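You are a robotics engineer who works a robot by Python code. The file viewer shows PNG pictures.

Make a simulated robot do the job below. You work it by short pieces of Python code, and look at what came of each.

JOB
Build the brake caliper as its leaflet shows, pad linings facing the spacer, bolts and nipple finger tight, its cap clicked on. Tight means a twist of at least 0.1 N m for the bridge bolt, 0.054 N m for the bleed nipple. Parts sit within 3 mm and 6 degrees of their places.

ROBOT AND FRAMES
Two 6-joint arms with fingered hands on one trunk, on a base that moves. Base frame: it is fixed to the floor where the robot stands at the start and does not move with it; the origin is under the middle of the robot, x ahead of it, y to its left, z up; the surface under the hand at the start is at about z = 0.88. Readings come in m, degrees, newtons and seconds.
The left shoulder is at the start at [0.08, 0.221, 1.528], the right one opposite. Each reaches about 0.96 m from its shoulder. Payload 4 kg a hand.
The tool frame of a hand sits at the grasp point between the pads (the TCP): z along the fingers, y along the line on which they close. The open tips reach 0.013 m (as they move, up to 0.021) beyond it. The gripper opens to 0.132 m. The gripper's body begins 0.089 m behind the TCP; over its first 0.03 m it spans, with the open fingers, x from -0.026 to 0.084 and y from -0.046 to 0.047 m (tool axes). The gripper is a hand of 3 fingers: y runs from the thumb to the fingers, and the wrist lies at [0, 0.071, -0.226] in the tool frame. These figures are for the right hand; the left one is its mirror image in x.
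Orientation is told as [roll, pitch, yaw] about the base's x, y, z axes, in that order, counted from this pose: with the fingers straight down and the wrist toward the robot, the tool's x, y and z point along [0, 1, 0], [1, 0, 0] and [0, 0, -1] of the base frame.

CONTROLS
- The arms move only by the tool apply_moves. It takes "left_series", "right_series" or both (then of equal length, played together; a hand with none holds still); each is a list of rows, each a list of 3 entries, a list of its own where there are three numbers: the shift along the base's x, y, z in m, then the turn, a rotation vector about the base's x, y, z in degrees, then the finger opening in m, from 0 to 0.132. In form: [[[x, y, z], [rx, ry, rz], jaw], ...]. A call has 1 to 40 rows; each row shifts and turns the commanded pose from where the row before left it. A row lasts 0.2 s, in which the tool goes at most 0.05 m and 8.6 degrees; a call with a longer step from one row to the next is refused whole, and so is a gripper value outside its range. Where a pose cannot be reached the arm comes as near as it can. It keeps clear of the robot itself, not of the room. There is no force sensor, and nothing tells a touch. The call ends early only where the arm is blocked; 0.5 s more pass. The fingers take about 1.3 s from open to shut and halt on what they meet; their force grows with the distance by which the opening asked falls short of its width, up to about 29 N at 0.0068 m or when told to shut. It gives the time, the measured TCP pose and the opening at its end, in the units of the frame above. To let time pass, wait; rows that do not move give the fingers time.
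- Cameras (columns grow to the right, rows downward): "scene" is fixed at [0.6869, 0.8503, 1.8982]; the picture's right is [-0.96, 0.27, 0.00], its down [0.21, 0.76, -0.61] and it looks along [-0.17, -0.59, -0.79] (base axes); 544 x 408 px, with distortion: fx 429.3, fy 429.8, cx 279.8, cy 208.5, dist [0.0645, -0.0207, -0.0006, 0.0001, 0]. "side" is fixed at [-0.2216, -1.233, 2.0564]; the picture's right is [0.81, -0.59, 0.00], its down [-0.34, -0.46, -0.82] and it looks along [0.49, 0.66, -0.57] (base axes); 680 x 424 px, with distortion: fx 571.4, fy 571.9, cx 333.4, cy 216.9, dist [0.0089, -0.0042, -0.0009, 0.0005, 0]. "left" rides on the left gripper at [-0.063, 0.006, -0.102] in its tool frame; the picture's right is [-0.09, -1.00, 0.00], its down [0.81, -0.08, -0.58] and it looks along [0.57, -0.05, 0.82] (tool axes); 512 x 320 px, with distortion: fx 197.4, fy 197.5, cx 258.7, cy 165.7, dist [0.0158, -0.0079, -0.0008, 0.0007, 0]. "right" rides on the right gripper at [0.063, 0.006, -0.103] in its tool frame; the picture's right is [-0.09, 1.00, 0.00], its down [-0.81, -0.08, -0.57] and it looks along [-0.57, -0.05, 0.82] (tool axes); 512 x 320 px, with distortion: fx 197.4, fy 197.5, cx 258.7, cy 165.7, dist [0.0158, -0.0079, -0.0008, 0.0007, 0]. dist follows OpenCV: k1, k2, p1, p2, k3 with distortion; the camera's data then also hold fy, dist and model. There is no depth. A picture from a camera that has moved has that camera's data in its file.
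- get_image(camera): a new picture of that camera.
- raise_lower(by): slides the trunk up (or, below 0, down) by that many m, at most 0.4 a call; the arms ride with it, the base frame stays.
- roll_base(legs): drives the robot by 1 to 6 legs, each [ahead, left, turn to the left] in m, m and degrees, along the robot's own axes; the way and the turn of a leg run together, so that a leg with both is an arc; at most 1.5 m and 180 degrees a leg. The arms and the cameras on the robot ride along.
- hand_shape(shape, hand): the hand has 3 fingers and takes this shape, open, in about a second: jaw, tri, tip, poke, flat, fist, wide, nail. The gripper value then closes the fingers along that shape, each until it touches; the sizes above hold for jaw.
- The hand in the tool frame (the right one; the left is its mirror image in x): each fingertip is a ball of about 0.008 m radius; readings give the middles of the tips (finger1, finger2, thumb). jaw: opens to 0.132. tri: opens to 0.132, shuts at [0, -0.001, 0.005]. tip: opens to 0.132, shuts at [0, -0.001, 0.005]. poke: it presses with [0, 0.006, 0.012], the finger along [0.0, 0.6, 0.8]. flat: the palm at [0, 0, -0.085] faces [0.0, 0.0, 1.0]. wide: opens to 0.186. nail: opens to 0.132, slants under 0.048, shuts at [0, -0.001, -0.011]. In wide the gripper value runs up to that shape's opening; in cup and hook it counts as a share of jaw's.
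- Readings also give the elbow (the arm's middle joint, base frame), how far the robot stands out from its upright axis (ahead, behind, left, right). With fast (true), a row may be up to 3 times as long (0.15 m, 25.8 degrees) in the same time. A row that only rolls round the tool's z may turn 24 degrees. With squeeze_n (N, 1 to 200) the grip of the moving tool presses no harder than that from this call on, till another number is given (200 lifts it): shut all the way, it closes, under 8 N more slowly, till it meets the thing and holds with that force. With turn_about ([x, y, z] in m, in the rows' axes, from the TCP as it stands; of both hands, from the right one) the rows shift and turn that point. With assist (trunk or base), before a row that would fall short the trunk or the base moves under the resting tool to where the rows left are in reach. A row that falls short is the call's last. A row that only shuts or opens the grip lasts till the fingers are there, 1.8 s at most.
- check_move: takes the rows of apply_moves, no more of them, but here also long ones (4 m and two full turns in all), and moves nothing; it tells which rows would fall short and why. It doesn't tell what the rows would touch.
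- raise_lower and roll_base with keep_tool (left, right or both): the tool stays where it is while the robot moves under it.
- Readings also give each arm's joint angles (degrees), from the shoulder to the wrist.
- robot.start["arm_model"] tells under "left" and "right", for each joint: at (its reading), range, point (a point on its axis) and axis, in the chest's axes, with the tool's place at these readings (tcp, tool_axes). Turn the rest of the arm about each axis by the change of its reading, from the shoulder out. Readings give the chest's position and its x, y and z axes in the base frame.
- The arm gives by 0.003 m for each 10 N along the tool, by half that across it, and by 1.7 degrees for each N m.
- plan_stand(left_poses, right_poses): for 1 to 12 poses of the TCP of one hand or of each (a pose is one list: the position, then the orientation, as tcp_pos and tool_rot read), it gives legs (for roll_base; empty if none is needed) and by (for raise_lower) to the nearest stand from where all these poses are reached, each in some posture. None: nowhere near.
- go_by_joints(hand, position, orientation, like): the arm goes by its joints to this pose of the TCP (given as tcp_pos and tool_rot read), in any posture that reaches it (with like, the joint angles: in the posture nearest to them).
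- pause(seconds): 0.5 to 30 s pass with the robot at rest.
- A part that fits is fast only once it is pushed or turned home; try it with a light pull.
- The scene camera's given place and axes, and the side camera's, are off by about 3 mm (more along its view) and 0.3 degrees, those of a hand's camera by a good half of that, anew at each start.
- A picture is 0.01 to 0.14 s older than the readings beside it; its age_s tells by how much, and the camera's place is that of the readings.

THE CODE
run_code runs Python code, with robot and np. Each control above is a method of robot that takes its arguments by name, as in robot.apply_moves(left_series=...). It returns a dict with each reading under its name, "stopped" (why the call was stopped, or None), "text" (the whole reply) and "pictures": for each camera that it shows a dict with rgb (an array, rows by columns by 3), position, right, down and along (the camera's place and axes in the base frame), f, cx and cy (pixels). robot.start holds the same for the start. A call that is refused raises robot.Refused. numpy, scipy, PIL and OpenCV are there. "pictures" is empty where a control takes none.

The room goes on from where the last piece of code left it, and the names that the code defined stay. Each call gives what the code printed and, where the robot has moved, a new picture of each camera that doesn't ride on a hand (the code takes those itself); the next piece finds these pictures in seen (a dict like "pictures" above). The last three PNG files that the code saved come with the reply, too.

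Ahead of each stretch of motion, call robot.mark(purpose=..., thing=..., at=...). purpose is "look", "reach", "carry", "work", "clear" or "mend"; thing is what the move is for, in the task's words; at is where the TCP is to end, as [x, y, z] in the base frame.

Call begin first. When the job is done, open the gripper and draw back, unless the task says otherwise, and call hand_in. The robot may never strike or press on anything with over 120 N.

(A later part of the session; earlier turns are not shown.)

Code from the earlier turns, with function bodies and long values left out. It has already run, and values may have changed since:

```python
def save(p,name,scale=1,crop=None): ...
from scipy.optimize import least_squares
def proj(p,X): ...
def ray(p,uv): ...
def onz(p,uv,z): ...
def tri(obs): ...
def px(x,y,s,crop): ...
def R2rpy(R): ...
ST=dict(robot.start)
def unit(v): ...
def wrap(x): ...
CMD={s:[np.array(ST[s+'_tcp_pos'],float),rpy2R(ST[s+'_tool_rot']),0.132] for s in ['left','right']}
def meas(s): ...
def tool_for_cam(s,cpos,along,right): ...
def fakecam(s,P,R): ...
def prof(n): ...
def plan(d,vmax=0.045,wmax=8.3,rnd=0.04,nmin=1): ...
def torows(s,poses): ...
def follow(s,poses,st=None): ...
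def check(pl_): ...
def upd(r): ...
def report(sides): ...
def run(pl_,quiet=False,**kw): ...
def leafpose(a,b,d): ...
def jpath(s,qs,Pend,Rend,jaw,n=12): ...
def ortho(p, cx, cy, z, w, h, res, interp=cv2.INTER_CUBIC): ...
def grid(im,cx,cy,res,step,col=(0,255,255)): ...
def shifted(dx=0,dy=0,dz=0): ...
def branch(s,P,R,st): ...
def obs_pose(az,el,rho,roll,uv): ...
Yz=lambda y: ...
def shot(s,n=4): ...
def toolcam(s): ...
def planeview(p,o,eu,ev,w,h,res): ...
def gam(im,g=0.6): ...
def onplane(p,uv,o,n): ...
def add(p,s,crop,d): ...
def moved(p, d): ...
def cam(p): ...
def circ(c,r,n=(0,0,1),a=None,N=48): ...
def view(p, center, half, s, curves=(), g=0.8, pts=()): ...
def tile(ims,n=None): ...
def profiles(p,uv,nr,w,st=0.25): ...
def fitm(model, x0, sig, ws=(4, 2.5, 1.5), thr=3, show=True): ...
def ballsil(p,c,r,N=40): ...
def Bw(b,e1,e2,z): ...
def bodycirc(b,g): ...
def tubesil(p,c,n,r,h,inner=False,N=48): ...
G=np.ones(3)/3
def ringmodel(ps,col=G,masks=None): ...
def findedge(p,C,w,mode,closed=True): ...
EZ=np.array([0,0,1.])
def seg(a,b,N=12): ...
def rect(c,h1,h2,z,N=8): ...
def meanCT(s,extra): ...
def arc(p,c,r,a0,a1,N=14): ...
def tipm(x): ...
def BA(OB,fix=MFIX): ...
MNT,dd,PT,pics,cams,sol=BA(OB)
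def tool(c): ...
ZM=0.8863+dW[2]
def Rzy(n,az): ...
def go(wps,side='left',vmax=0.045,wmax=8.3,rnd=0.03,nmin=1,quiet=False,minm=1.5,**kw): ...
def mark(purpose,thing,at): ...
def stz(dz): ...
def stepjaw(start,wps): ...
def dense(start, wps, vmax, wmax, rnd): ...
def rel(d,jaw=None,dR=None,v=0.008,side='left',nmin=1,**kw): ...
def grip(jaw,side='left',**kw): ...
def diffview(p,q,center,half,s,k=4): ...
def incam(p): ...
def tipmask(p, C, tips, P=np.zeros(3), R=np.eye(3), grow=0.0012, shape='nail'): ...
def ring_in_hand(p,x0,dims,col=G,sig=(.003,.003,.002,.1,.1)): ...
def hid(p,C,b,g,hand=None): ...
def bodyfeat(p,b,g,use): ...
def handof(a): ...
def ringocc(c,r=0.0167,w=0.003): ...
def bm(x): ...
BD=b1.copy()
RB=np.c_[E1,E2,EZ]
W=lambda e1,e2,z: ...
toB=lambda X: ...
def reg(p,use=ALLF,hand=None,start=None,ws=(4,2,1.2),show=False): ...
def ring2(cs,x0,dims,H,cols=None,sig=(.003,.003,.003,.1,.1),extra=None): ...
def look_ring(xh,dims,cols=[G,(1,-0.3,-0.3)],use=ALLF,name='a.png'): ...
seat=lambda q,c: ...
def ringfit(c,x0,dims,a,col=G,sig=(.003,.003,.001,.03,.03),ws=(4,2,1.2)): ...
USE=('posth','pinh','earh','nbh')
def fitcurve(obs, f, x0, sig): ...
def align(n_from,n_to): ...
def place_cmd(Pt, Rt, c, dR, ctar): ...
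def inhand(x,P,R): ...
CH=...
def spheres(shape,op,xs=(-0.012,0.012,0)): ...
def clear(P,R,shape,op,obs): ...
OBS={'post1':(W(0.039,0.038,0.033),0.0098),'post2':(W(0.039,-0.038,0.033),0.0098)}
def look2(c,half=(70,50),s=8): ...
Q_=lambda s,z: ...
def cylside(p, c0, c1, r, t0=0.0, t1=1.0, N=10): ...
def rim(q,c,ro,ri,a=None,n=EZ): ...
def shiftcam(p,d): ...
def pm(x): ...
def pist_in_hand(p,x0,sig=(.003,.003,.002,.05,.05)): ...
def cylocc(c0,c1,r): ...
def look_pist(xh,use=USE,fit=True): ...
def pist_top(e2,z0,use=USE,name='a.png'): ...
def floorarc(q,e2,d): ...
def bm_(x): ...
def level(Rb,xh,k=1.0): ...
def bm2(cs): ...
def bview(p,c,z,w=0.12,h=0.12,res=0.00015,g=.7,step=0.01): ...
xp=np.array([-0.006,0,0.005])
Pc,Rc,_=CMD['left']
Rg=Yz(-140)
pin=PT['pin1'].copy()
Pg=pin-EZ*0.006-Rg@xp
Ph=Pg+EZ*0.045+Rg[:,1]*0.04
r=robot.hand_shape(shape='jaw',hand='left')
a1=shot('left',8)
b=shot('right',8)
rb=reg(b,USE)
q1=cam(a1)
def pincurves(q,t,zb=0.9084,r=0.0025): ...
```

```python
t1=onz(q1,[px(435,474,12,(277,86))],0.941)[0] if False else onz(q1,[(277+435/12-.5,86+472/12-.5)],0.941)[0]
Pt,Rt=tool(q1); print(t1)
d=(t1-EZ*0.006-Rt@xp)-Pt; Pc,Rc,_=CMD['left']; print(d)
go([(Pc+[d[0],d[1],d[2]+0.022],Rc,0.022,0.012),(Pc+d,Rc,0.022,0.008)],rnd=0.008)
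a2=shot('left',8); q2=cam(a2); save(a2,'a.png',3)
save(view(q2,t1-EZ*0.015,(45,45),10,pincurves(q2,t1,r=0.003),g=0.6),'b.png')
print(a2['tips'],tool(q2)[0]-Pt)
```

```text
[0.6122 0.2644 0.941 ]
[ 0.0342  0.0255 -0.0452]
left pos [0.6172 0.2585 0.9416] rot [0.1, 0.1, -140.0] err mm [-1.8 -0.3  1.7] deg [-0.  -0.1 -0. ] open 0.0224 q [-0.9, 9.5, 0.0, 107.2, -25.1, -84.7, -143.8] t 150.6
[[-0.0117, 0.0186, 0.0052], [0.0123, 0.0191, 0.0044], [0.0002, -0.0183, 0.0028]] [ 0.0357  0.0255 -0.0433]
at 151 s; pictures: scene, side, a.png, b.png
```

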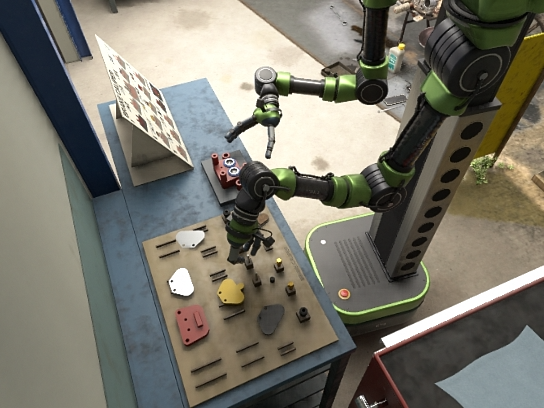

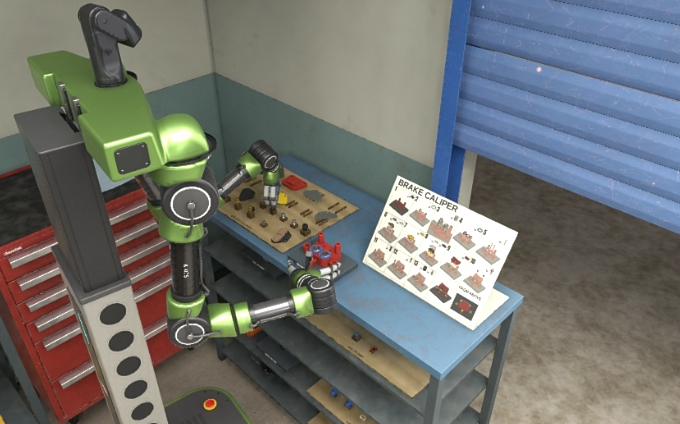

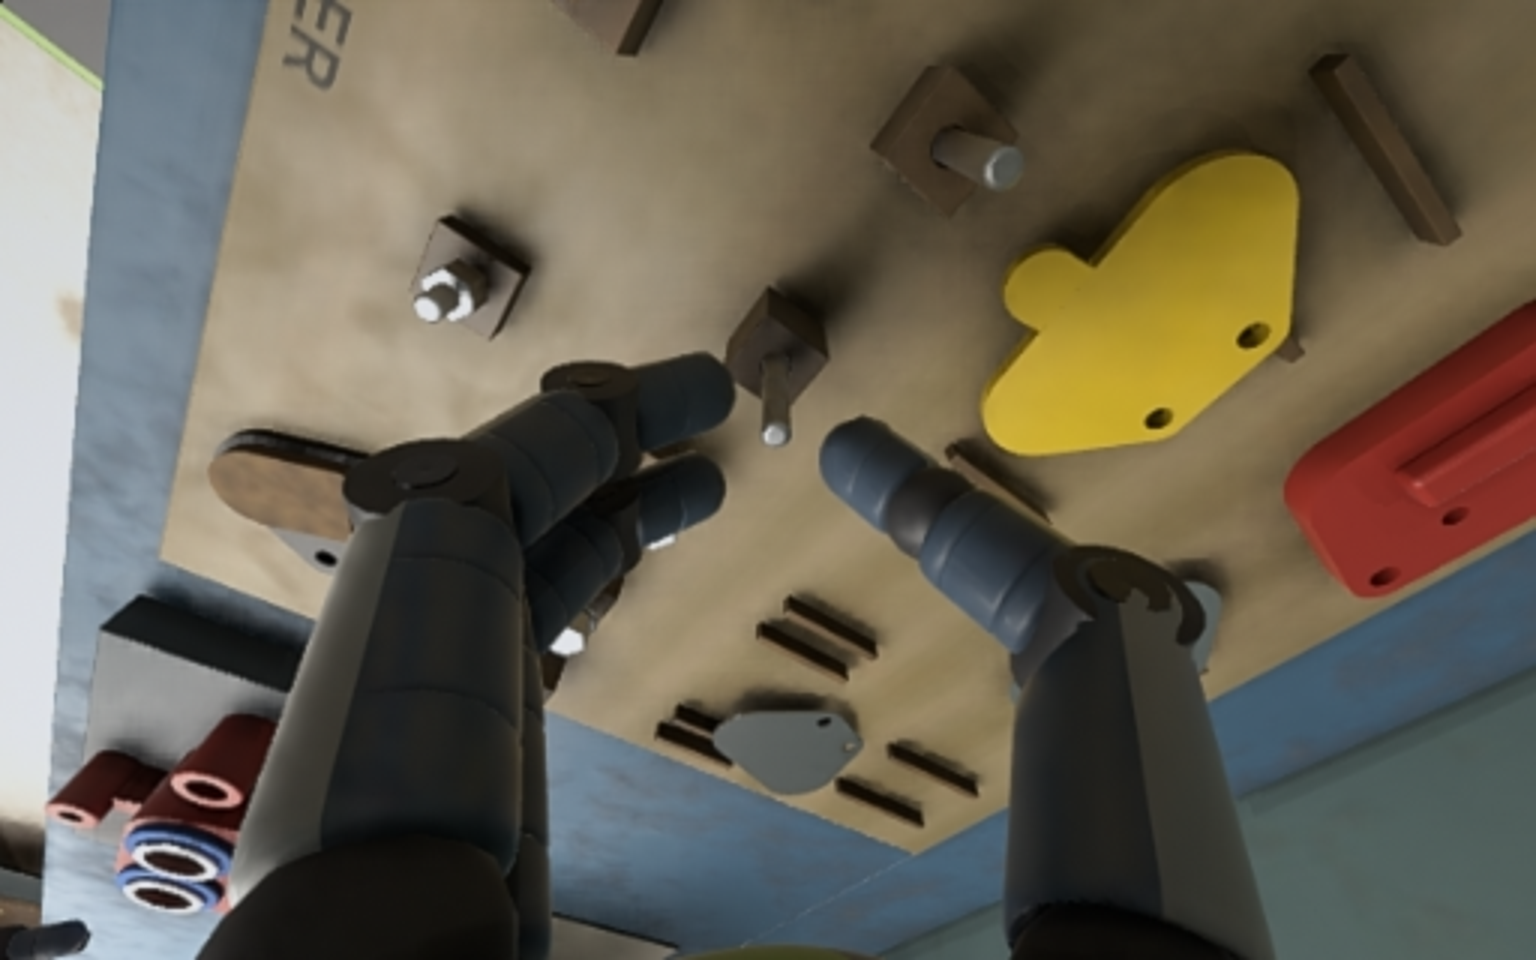

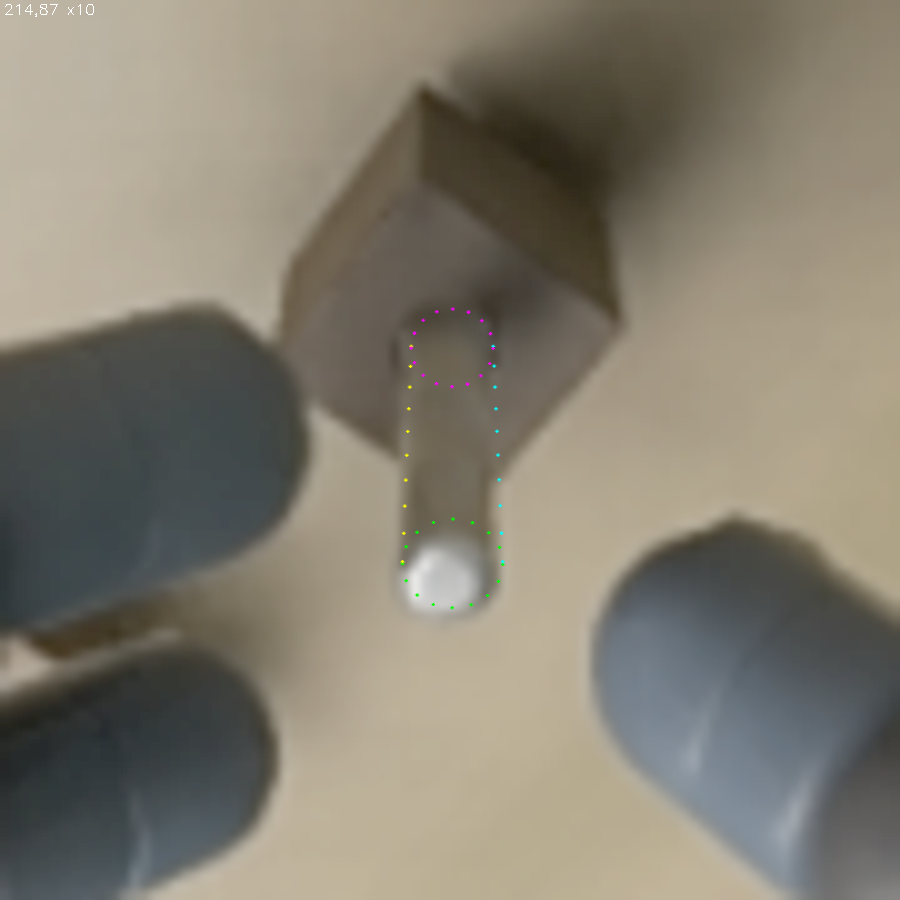

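```python
f1={'pin1':(313,125),'pin2':(377,60),'nip':(220,94),'sp1':(404,126),'sp2':(430,102),'brc1':(464,171),'brm1':(483,153),'st1':(301,90),'st2':(333,53),'rail':(483,76)}
f2={'pin1':(258,144),'pin2':(334,55),'nip':(142,102),'sp1':(386,139),'sp2':(417,112),'brc1':(461,192),'brm1':(484,172),'st1':(256,96),'st2':(290,49),'rail':(484,79)}
ims=[view(q1,f1[k],10,16,g=0.6) for k in f1]+[view(q2,f2[k],10,16,g=0.6) for k in f2]
for im in ims:
    for i in range(0,320,80): im[i,::4]=(0,255,255); im[::4,i]=(0,255,255)
save(tile(ims,5),'a.png')
```

```text
at 151 s; pictures: a.png
```

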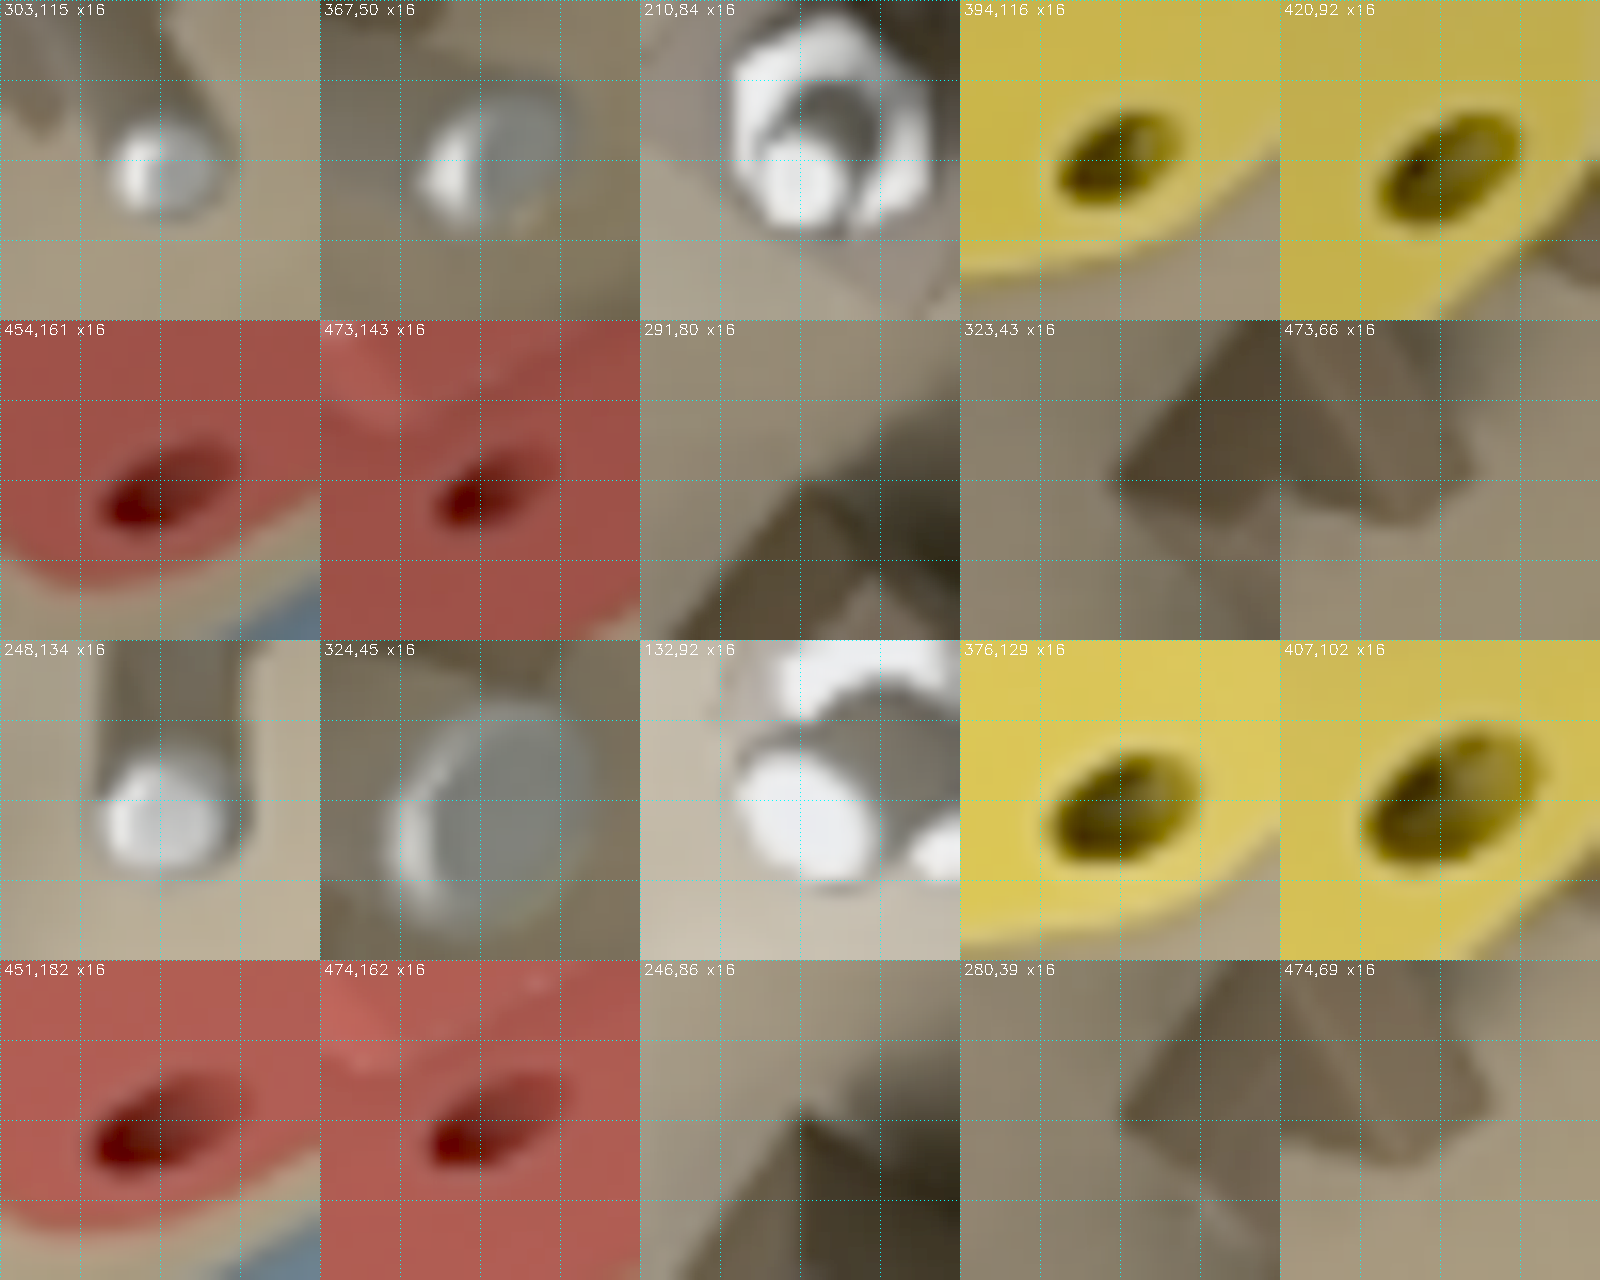

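```python
def cp(o,u,v,s=16): return np.array([o[0]+u/s-.5,o[1]+v/s-.5])
o1={'pin1':cp((303,115),170,172),'pin2':cp((367,50),184,158),'nip':cp((210,84),162,183),'sp1':cp((394,116),160,159),'sp2':cp((420,92),169,169),'brc1':cp((454,161),170,166),'brm1':cp((473,143),176,167),'st1':cp((291,80),168,154),'st2':cp((323,43),141,161),'rail':cp((473,66),198,154)}
o2={'pin1':cp((248,134),170,176),'pin2':cp((324,45),181,178),'nip':cp((132,92),166,176),'sp1':cp((376,129),164,168),'sp2':cp((407,102),174,162),'brc1':cp((451,182),171,164),'brm1':cp((474,162),181,160),'st1':cp((246,86),160,142),'st2':cp((280,39),153,153),'rail':cp((474,69),218,145)}
def ba2(cams,obs,zs={},dist={},sigp=.0012,sigr=.002,verbose=True):
    keys=sorted({k for o in obs for k in o if sum(k in oo for oo in obs)>1})
    X0=np.array([tri([(c,o[k]) for c,o in zip(cams,obs) if k in o])[0] for k in keys]); n=len(cams)
    sg=np.array([sigp]*3+[sigr]*3)
    def un(z): return [moved(c,z[6*i:6*i+6]*sg) for i,c in enumerate(cams)],dict(zip(keys,X0+z[6*n:].reshape(-1,3)*.001))
    def f(z):
        cs,X=un(z); r=[z[:6*n]]
        for c,o in zip(cs,obs): r+=[(proj(c,X[k])[0]-o[k])/0.2 for k in keys if k in o]
        r+=[[(X[k][2]-v)/s] for k,(v,s) in zs.items()]+[[(np.linalg.norm(X[a_]-X[b_])-v)/s] for (a_,b_),(v,s) in dist.items()]
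        return np.concatenate(r)
    s=least_squares(f,np.zeros(6*n+3*len(keys)),loss='soft_l1'); cs,X=un(s.x)
    if verbose: print('cam corr',[(s.x[6*i:6*i+6]*sg*1e3).round(1) for i in range(n)],'rms',np.sqrt(np.mean(s.fun**2)))
    return cs,X
cs_,X=ba2([q1,q2],[o1,o2],zs={'st1':(ZM,.0004),'st2':(ZM,.0004),'rail':(ZM+.008,.0005),'brc1':(ZM+.012,.0005),'brm1':(ZM+.012,.0005)},dist={('sp1','sp2'):(.028,.0002),('brc1','brm1'):(.026,.0002)})
for k in X: print(k,X[k])
Pt,Rt=tool(cs_[1]); print('tool',Pt,'pin top in tool',Rt.T@(X['pin1']-Pt)*1e3)
```

```text
cam corr [array([-0.1,  0.2,  0. ,  0.1, -0.9, -0.4]), array([ 0.1, -0.3,  0.1, -0.2,  1.1,  0.5])] rms 0.27829485321753916
brc1 [0.8085 0.353  0.8993]
brm1 [0.7955 0.3754 0.8993]
nip [0.5471 0.2202 0.9134]
pin1 [0.6123 0.2641 0.9418]
pin2 [0.6042 0.3215 0.9414]
rail [0.7057 0.3979 0.8954]
sp1 [0.7016 0.3259 0.8967]
sp2 [0.692  0.3519 0.9009]
st1 [0.601  0.2724 0.8875]
st2 [0.5953 0.3105 0.8873]
tool [0.6175 0.2602 0.9416] pin top in tool [-6.3513  1.4633 -0.1347]
at 151 s; pictures: none, as the robot has not moved
```

```python
PT['pin2']=X['pin2']; PT['nipt']=X['nip']; PT['sp1']=X['sp1']; PT['sp2']=X['sp2']; XA=X; CA=cs_
rel(Rt@np.array([0,0.001,0.0025]),v=0.004)
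grip(0,squeeze_n=7)
a3=shot('left',8); q3=cam(a3); print(a3['tips'])
t=incam(a3); tp=np.array([-0.0063,0.0005,-0.0026])
save(view(t,tp+[0,0,0.01],(45,45),10,[circ(tp,0.00275,N=16)]+cylside(t,tp,tp+[0,0,0.033],0.00275),g=0.6),'a.png')
```

```text
left pos [0.6177 0.2587 0.9394] rot [0.1, 0.1, -140.0] err mm [-0.6  0.6  2. ] deg [-0.  -0.1 -0. ] open 0.0219 q [-1.0, 9.1, 0.0, 107.1, -25.2, -84.3, -143.5] t 151.2
opening 0.0004 [[-0.0121, 0.0076, 0.005], [0.0118, 0.004, 0.0037], [0.0002, -0.0074, 0.003]] [0.6176, 0.2587, 0.9391] t 152.8
[[-0.0121, 0.0076, 0.005], [0.0118, 0.004, 0.0037], [0.0002, -0.0074, 0.003]]
at 153 s; pictures: scene, side, a.png
```

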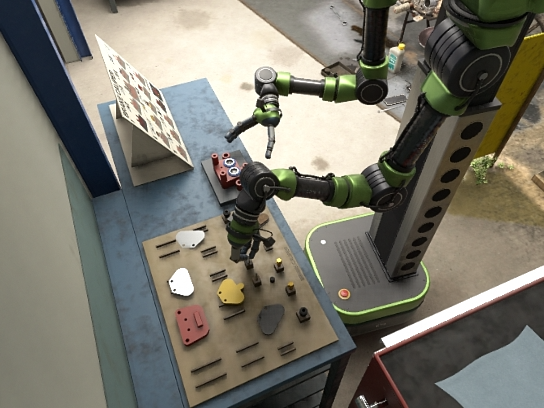

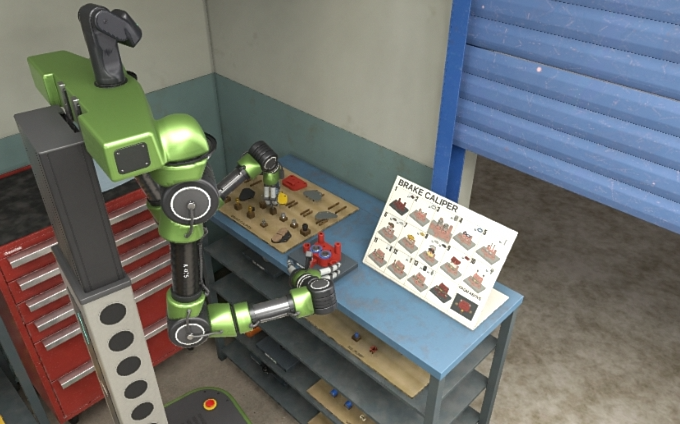

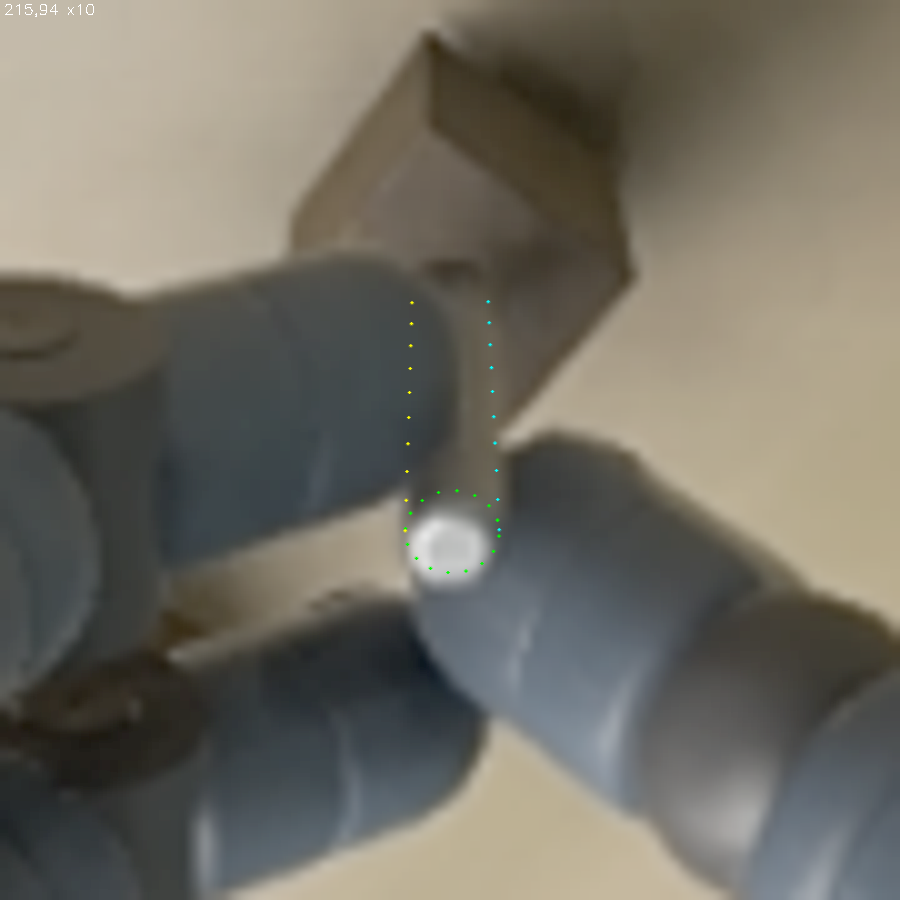

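```python
mark('carry','steel pin',W(0.029,0.014,0.05))
rel([0,0,0.012],v=0.004)
a4=shot('left',8); print(a4['tips'])
t4=incam(a4)
save(tile([view(tt,tp+[0,0,0.01],(40,40),10,[circ(tp,0.00275,N=16)]+cylside(t,tp,tp+[0,0,0.033],0.00275),g=0.6) for tt in (t,t4)]),'a.png')
```

```text
left pos [0.6169 0.2591 0.9517] rot [0.1, 0.1, -140.0] err mm [-1.4  1.   2.3] deg [-0.  -0.1 -0. ] open 0.0004 q [-1.0, 9.8, 0.0, 108.3, -25.1, -86.0, -144.3] t 154.2
[[-0.0121, 0.0076, 0.005], [0.012, 0.0038, 0.0031], [0.0002, -0.0074, 0.003]]
at 154 s; pictures: scene, side, a.png
```

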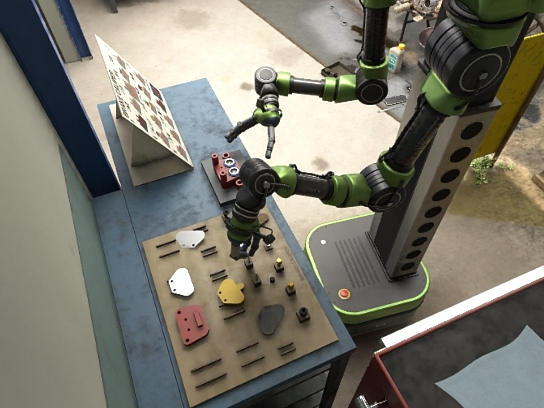

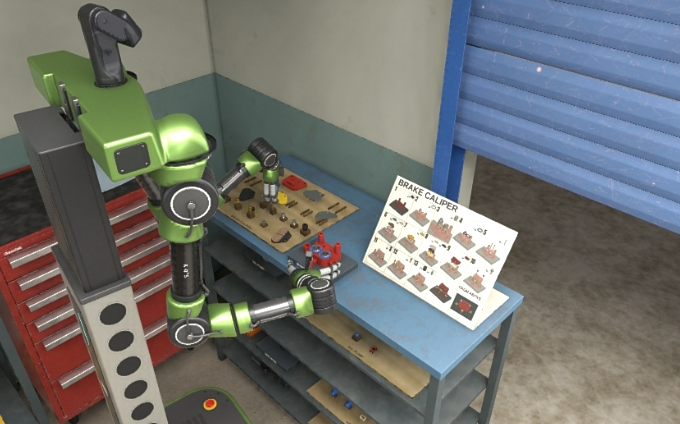

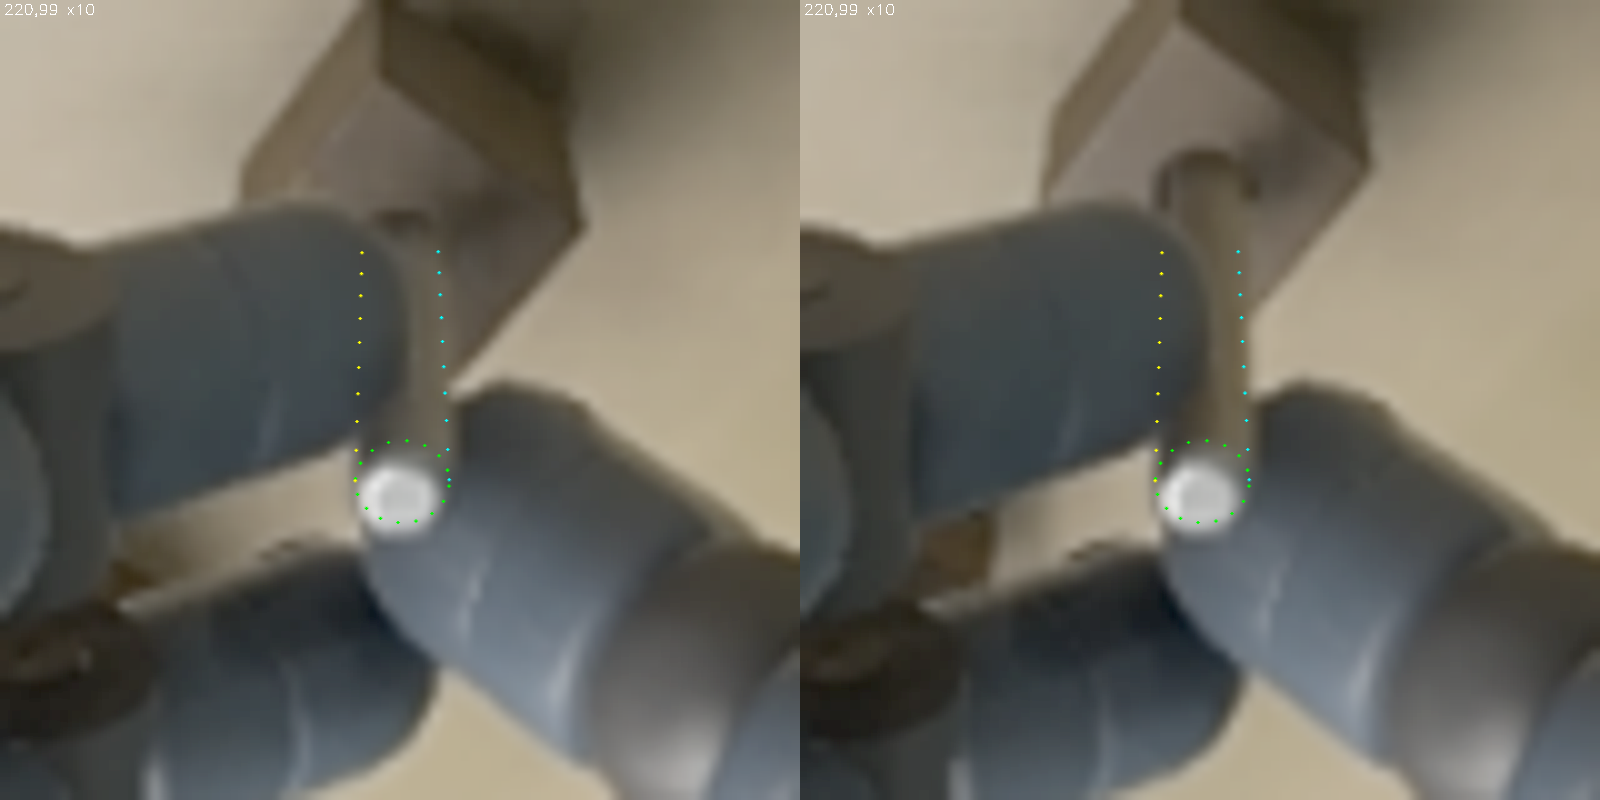

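```python
rel([0,0,0.014],v=0.005)
a5=shot('left',8); print(a5['tips']); b5=shot('right',8)
t5=incam(a5)
save(tile([view(t5,tp+[0,0,0.015],(40,45),10,[circ(tp,0.00275,N=16)]+cylside(t,tp,tp+[0,0,0.05],0.00275),g=0.6),view(cam(b5),meas('left')[0]-EZ*0.02,(30,30),15,g=0.7)]),'a.png')
```

```text
left pos [0.6162 0.2582 0.965 ] rot [0.1, 0.1, -140.0] err mm [-2.1  0.1  1.6] deg [-0.  -0.1 -0. ] open 0.0004 q [-1.0, 10.6, 0.0, 109.9, -25.1, -88.2, -145.3] t 155.5
[[-0.0121, 0.0076, 0.005], [0.012, 0.0038, 0.0031], [0.0002, -0.0074, 0.003]]
at 155 s; pictures: scene, side, a.png
```

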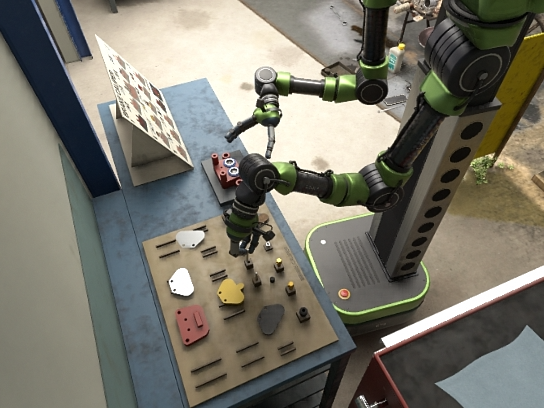

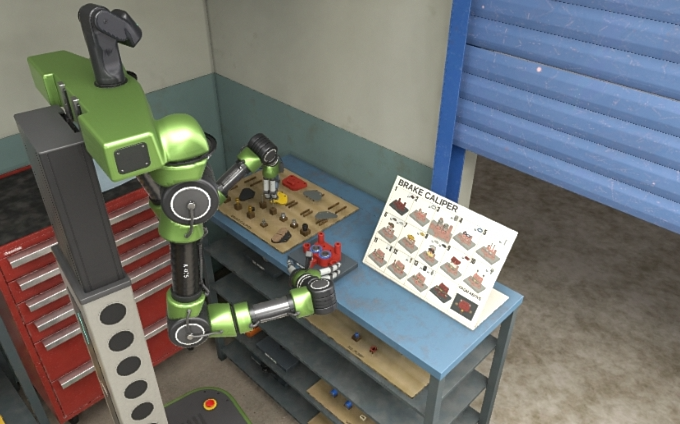

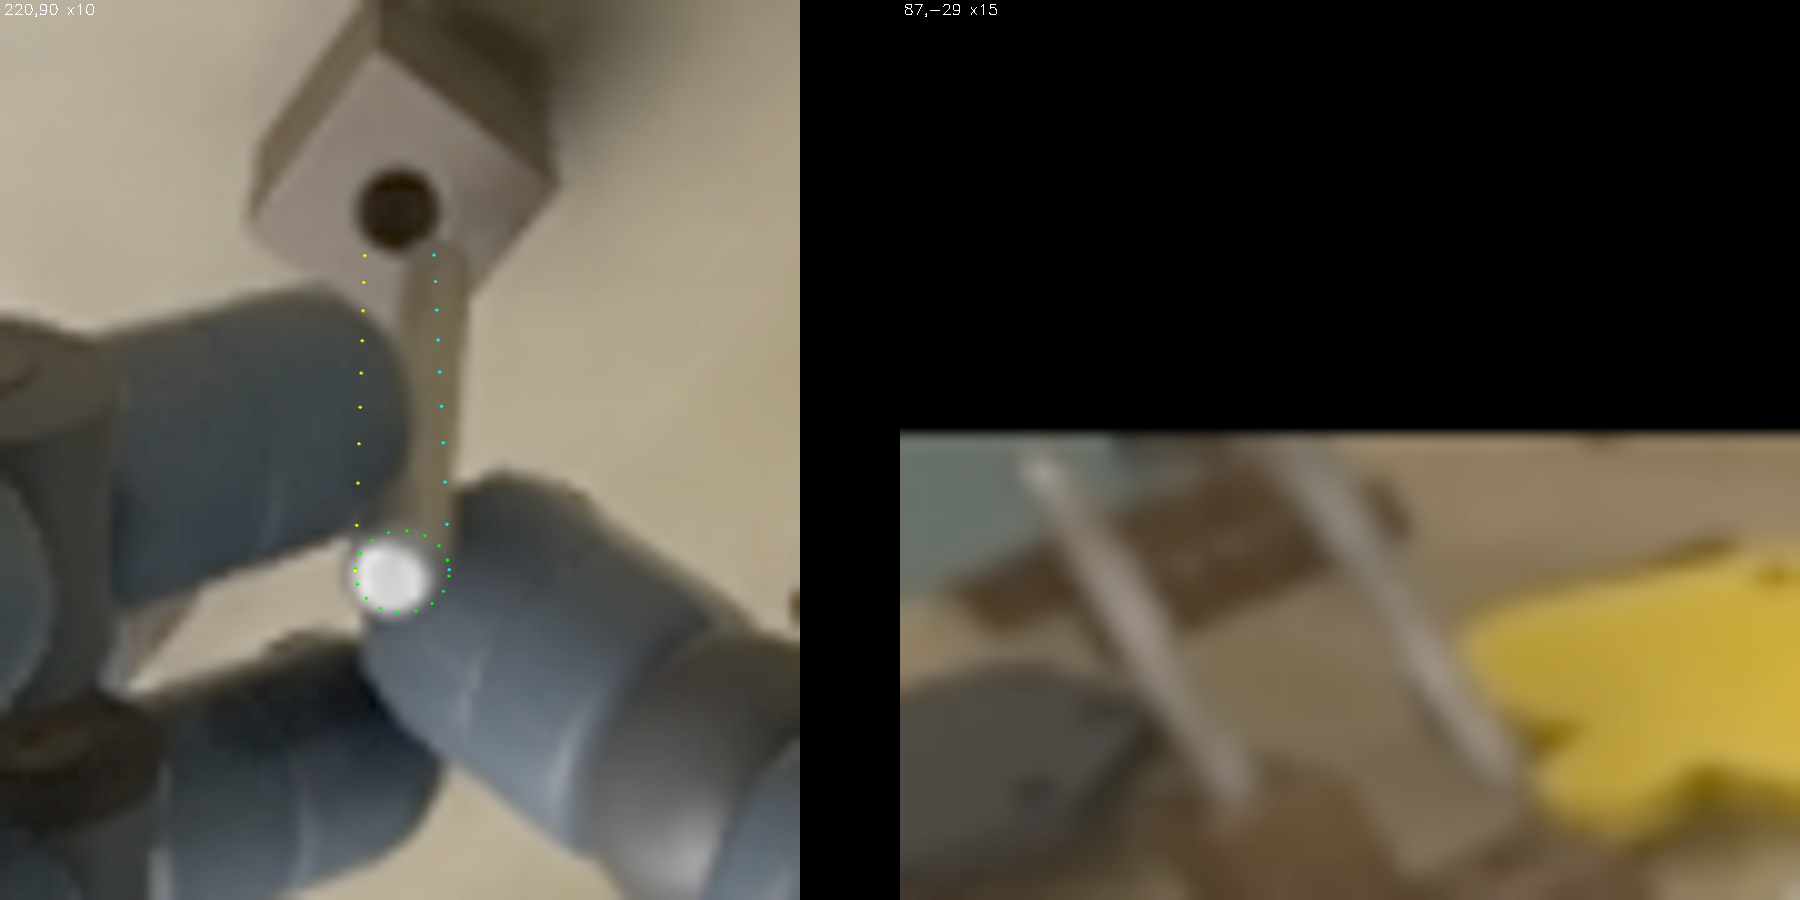

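```python
import time
time.sleep(1.0)
a6=shot('left',8); print(a6['tips'],ST['time'])
t6=incam(a6)
save(tile([view(tt,tp+[0,0,0.015],(25,35),12,[circ(tp,0.00275,N=16)]+cylside(t,tp,tp+[0,0,0.05],0.00275),g=0.6) for tt in (t5,t6)]),'a.png')
print(np.abs(a6['f32']-a5['f32'])[110:155,250:270].mean(),np.abs(a6['f32']-a5['f32'])[110:155,200:220].mean())
```

```text
[[-0.0121, 0.0076, 0.005], [0.012, 0.0038, 0.0031], [0.0002, -0.0074, 0.003]] 155.5
2.2005556 2.254537
at 155 s; pictures: a.png
```

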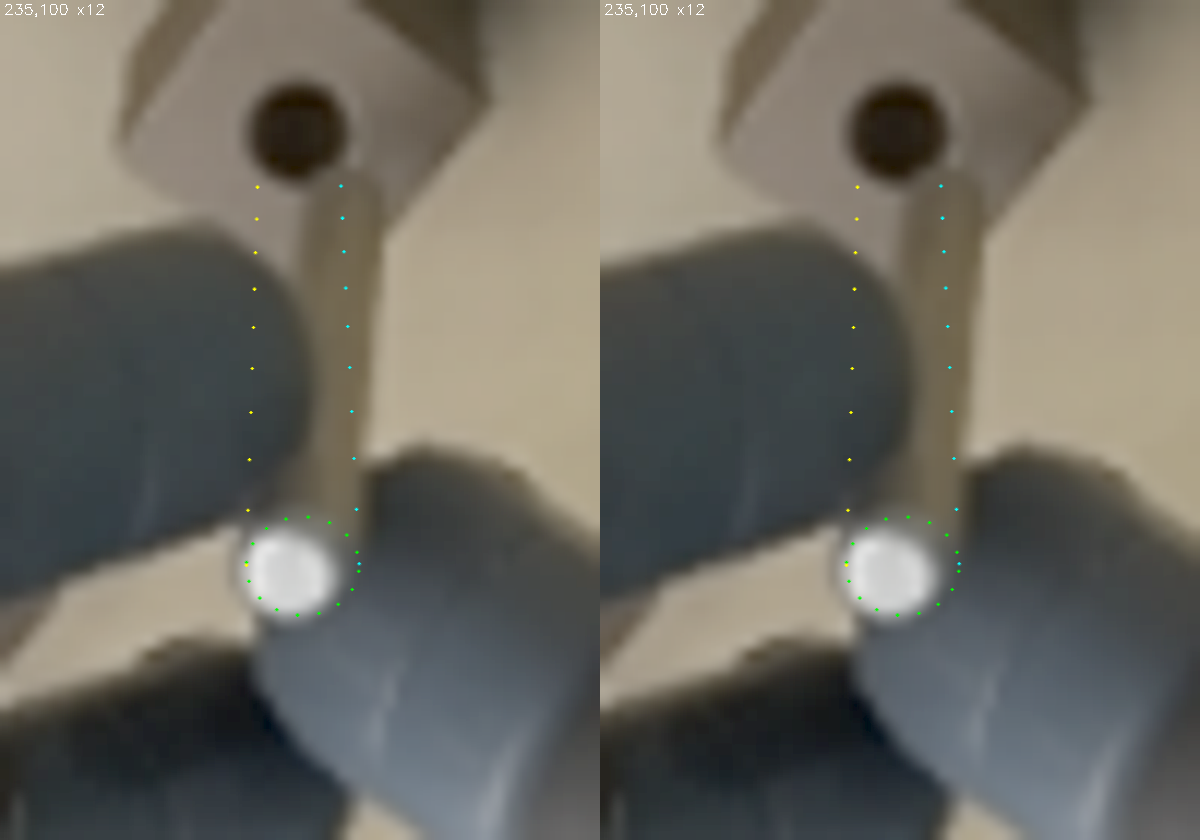

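```python
uv_top=cp((235,100),292,573,12); uv_bot=cp((235,100),343,205,12)
pt=onplane(t5,[uv_top],np.array([0,0,-0.003]),np.array([0,0,1.]))[0]
dirp=unit([0.012,-0.015,0]); npl=np.cross(dirp,[0,0,1.])
pb=onplane(t5,[uv_bot],pt,npl)[0]; print(pt,pb,np.linalg.norm(pb-pt))
for L in (0.048,0.05,0.052):
    v=ray(t5,[uv_bot])[0]; o=t5['position']; ss=np.linspace(0.1,0.2,2001); k=np.argmin(np.abs(np.linalg.norm(o+np.outer(ss,v)-pt,axis=1)-L)+(ss<0.13)); print(L,o+ss[k]*v)
```

```text
[-0.0061  0.001  -0.003 ] [-0.003  -0.0029  0.0536] 0.05684523609281259
0.048 [-0.0064 -0.0023  0.0449]
0.05 [-0.0056 -0.0025  0.0469]
0.052 [-0.0049 -0.0026  0.0489]
at 155 s; pictures: none, as the robot has not moved
```

```python
pb=np.array([-0.0045,-0.0027,0.050]); ax=unit(pb-pt)
Rp=align(Yz(-165)@ax,-EZ)@Yz(-165); Pp=W(0.029,0.014,0.010)-Rp@pb
print(R2rpy(Rp),toB(Pp),clear(Pp-EZ*0.022,Rp,'jaw',0.0,OBS),branch('left',Pp,Rp,ST)[0])
Pc,Rc,_=CMD['left']
wps=[(Pc+EZ*0.012,Rc,0,0.015),(Pc+[0,-0.06,0.055],Rc,0),(Pp+[-0.005,0.03,0.042],Rp,0),(Pp+EZ*0.025,Rp,0,0.02),(Pp,Rp,0,0.012)]
pp=plan({'left':wps},rnd=0.02,vmax=0.04); print(len(pp['left']),follow('left',pp['left'])[0]); print([np.round(toB(p[0]+p[1]@pb)*1e3) for p in pp['left'][-9:]])
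```

```text
[  -1.7639   -4.006  -164.9383] [0.0305 0.0081 0.0599] {'post1': 8.4, 'post2': 19.0} 21.650088557144286
14 14.968339526427812
[array([ 52., 170.,  44.]), array([ 45., 132.,  47.]), array([38., 94., 49.]), array([31., 57., 51.]), array([29., 33., 45.]), array([29., 18., 35.]), array([29., 14., 23.]), array([29., 14., 14.]), array([29., 14., 10.])]
at 155 s; pictures: none, as the robot has not moved
```

```python
run(pp)
def pinmodel(cams,H,r=0.00275):
    def m(x):
        t,bt=x[:3],x[3:6]; n=unit(t-bt); o=[]
        for q in cams:
            for L in cylside(q,t-n*0.002,bt+n*0.0015,r,0,1,N=24): o.append((q,L,'any',False,tipmask(q,L,H['tips'],H['P'],H['R'],shape='jaw',grow=0.0006)))
            C=circ(bt+n*0.0005,r-0.0004,n,N=24); near=(C-bt)@unit(np.cross(np.cross(n,q['position']-bt),n))>0.0012
            o.append((q,C,'any',True,near&tipmask(q,C,H['tips'],H['P'],H['R'],shape='jaw',grow=0.0006)))
        return o
    return m
def look2(use=USE,extra=None):
    a=shot('left',8); b=shot('right',8); H=handof(a)
    if extra is not None: H['extra']=extra(H)
    la=reg(a,use,hand=H); rb=reg(b,use,hand=H); P,R=tool(la)
    return la,rb,dict(tips=a['tips'],P=P,R=R,shape=a['shape'])
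la,rb,H=look2(extra=lambda H: cylocc(H['P']+H['R']@pt,H['P']+H['R']@pb,0.003))
x0=np.r_[H['P']+H['R']@pt,H['P']+H['R']@pb]; M=pinmodel([la,rb],H)(x0); print(toB(x0[:3])*1e3,toB(x0[3:])*1e3)
save(tile([view(q,x0[3:]+EZ*0.012,(32,36),12,[np.vstack([k[1][k[4]] for k in M if k[0] is q]),q['feat']],g=0.7) for q in (la,rb)]),'a.png')
```

```text
left pos [ 0.6147 -0.0518  0.9915] rot [-1.8, -4.2, -164.4] err mm [-2.2 -0.7  2. ] deg [-0.   0.2  0.5] open 0.0004 q [-34.7, 25.6, 0.0, 93.2, -27.8, -94.4, -138.7] t 158.6
[25.9995 14.0512 64.4476] [25.7752 13.9296 11.2932]
at 159 s; pictures: scene, side, a.png
```

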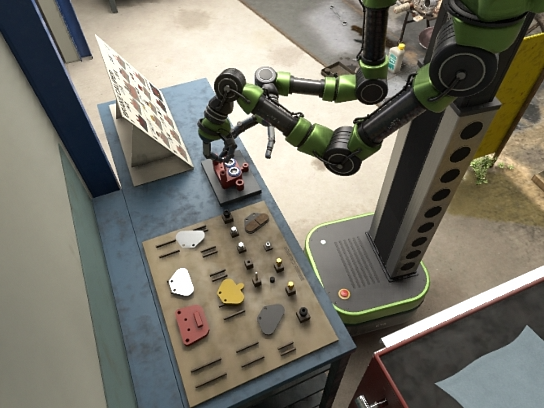

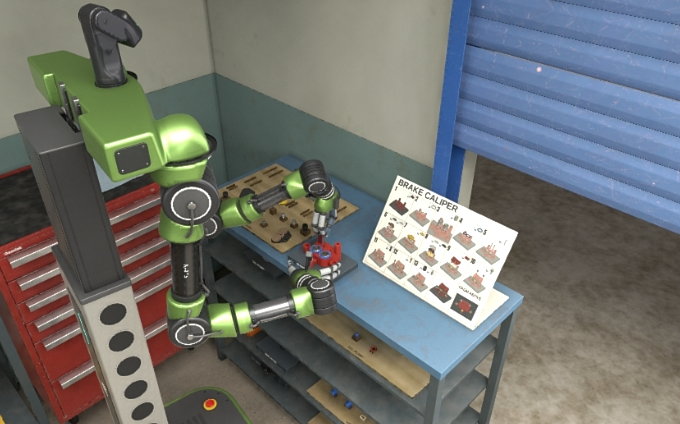

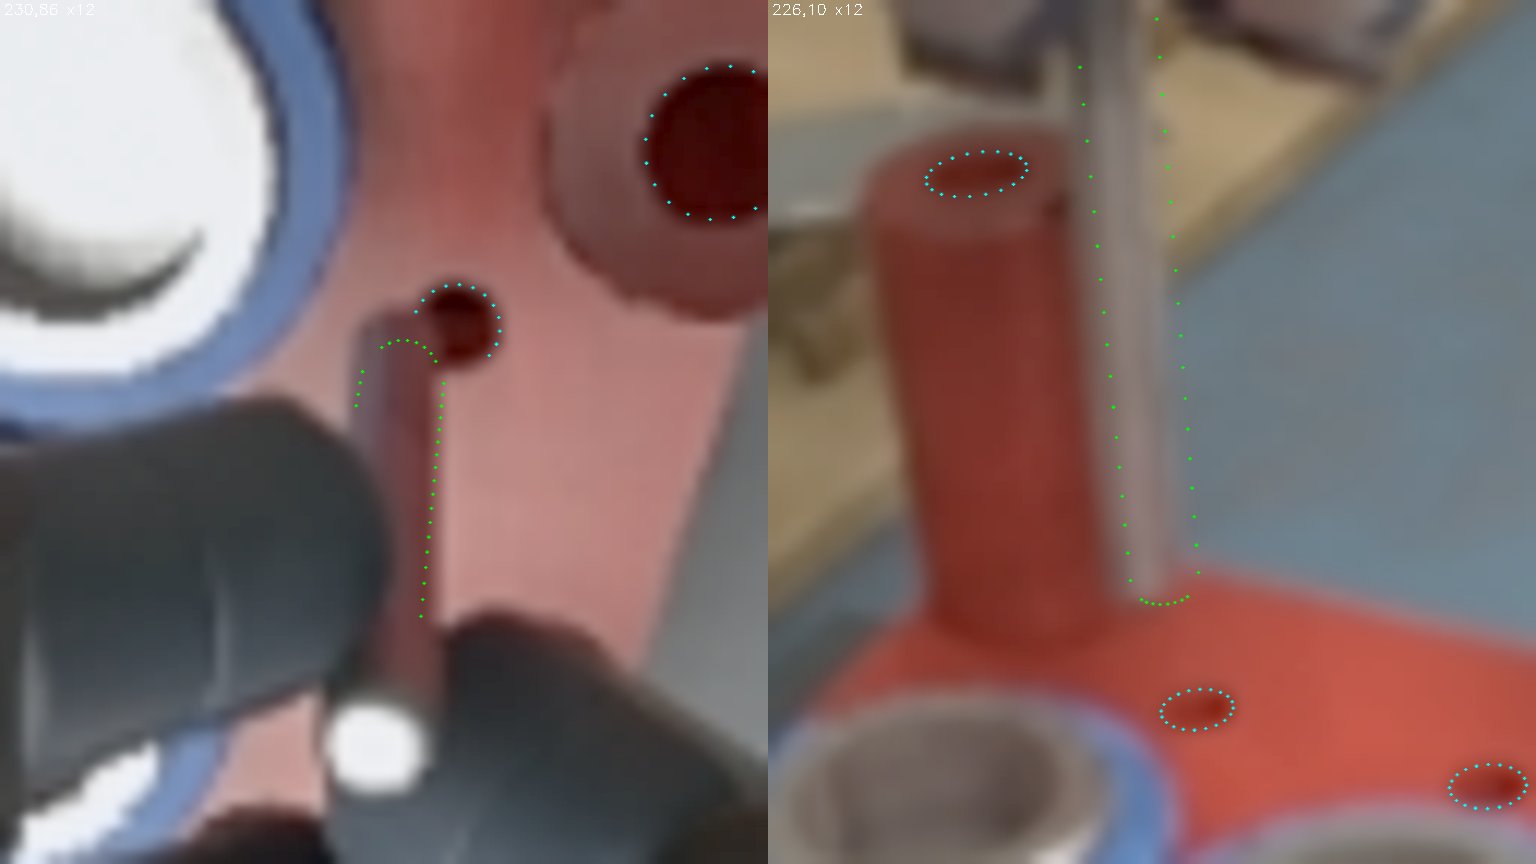

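```python
def pinfit(la,rb,H,x0,r0=0.0029,sig=(.001,.001,.001,.002,.002,.002,.0002),name='a.png',zmin=0.0005):
    def m(x):
        t,bt,r=x[:3],x[3:6],x[6]; n=unit(t-bt); o=[]
        tm=lambda q,C: tipmask(q,C,H['tips'],H['P'],H['R'],shape='jaw',grow=0.0004)&(C[:,2]>BD[2]+zmin)
        for q in (la,rb):
            for L in cylside(q,t-n*0.002,bt+n*0.0015,r,0,1,N=24): o.append((q,L,'any',False,tm(q,L)))
            C=circ(bt+n*0.0005,r-0.0003,n,N=24); near=(C-bt)@unit(np.cross(np.cross(n,q['position']-bt),n))>0.0012
            o.append((q,C,'any',True,near&tm(q,C)))
        o.append((la,circ(t,r-0.0005,n,N=24),-G,True,np.ones(24,bool)))
        return o
    x,E=fitm(m,np.r_[x0[:6],r0],sig,ws=(3,1.5,1.0)); M=m(x); n=unit(x[:3]-x[3:6])
    print('top',toB(x[:3])*1e3,'bottom',toB(x[3:6])*1e3,'r',x[6],'L',np.linalg.norm(x[:3]-x[3:6]),'tilt deg',np.degrees(RB.T@n)[:2])
    print('in tool',H['R'].T@(x[:3]-H['P']),H['R'].T@(x[3:6]-H['P']))
    save(tile([view(q,x[3:6]+EZ*0.014,(32,36),12,[np.vstack([k[1][k[4]] for k in M if k[0] is q]),q['feat']],g=0.7) for q in (la,rb)]),name)
    return x
x0[3:]+=RB@np.array([-0.0005,0.002,0])
x=pinfit(la,rb,H,x0)
```

```text
n 86 median px 0.13 sd [0.0002 0.0006 0.0011 0.0002 0.0003 0.0003 0.0001]
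top [27.224  13.7677 64.1856] bottom [24.9098 15.9687 11.7243] r 0.002895803497847357 L 0.05255848428389413 tilt deg [ 2.5228 -2.3994]
in tool [-0.0057 -0.0002 -0.0028] [-0.0066 -0.0021  0.0497]
at 159 s; pictures: a.png
```

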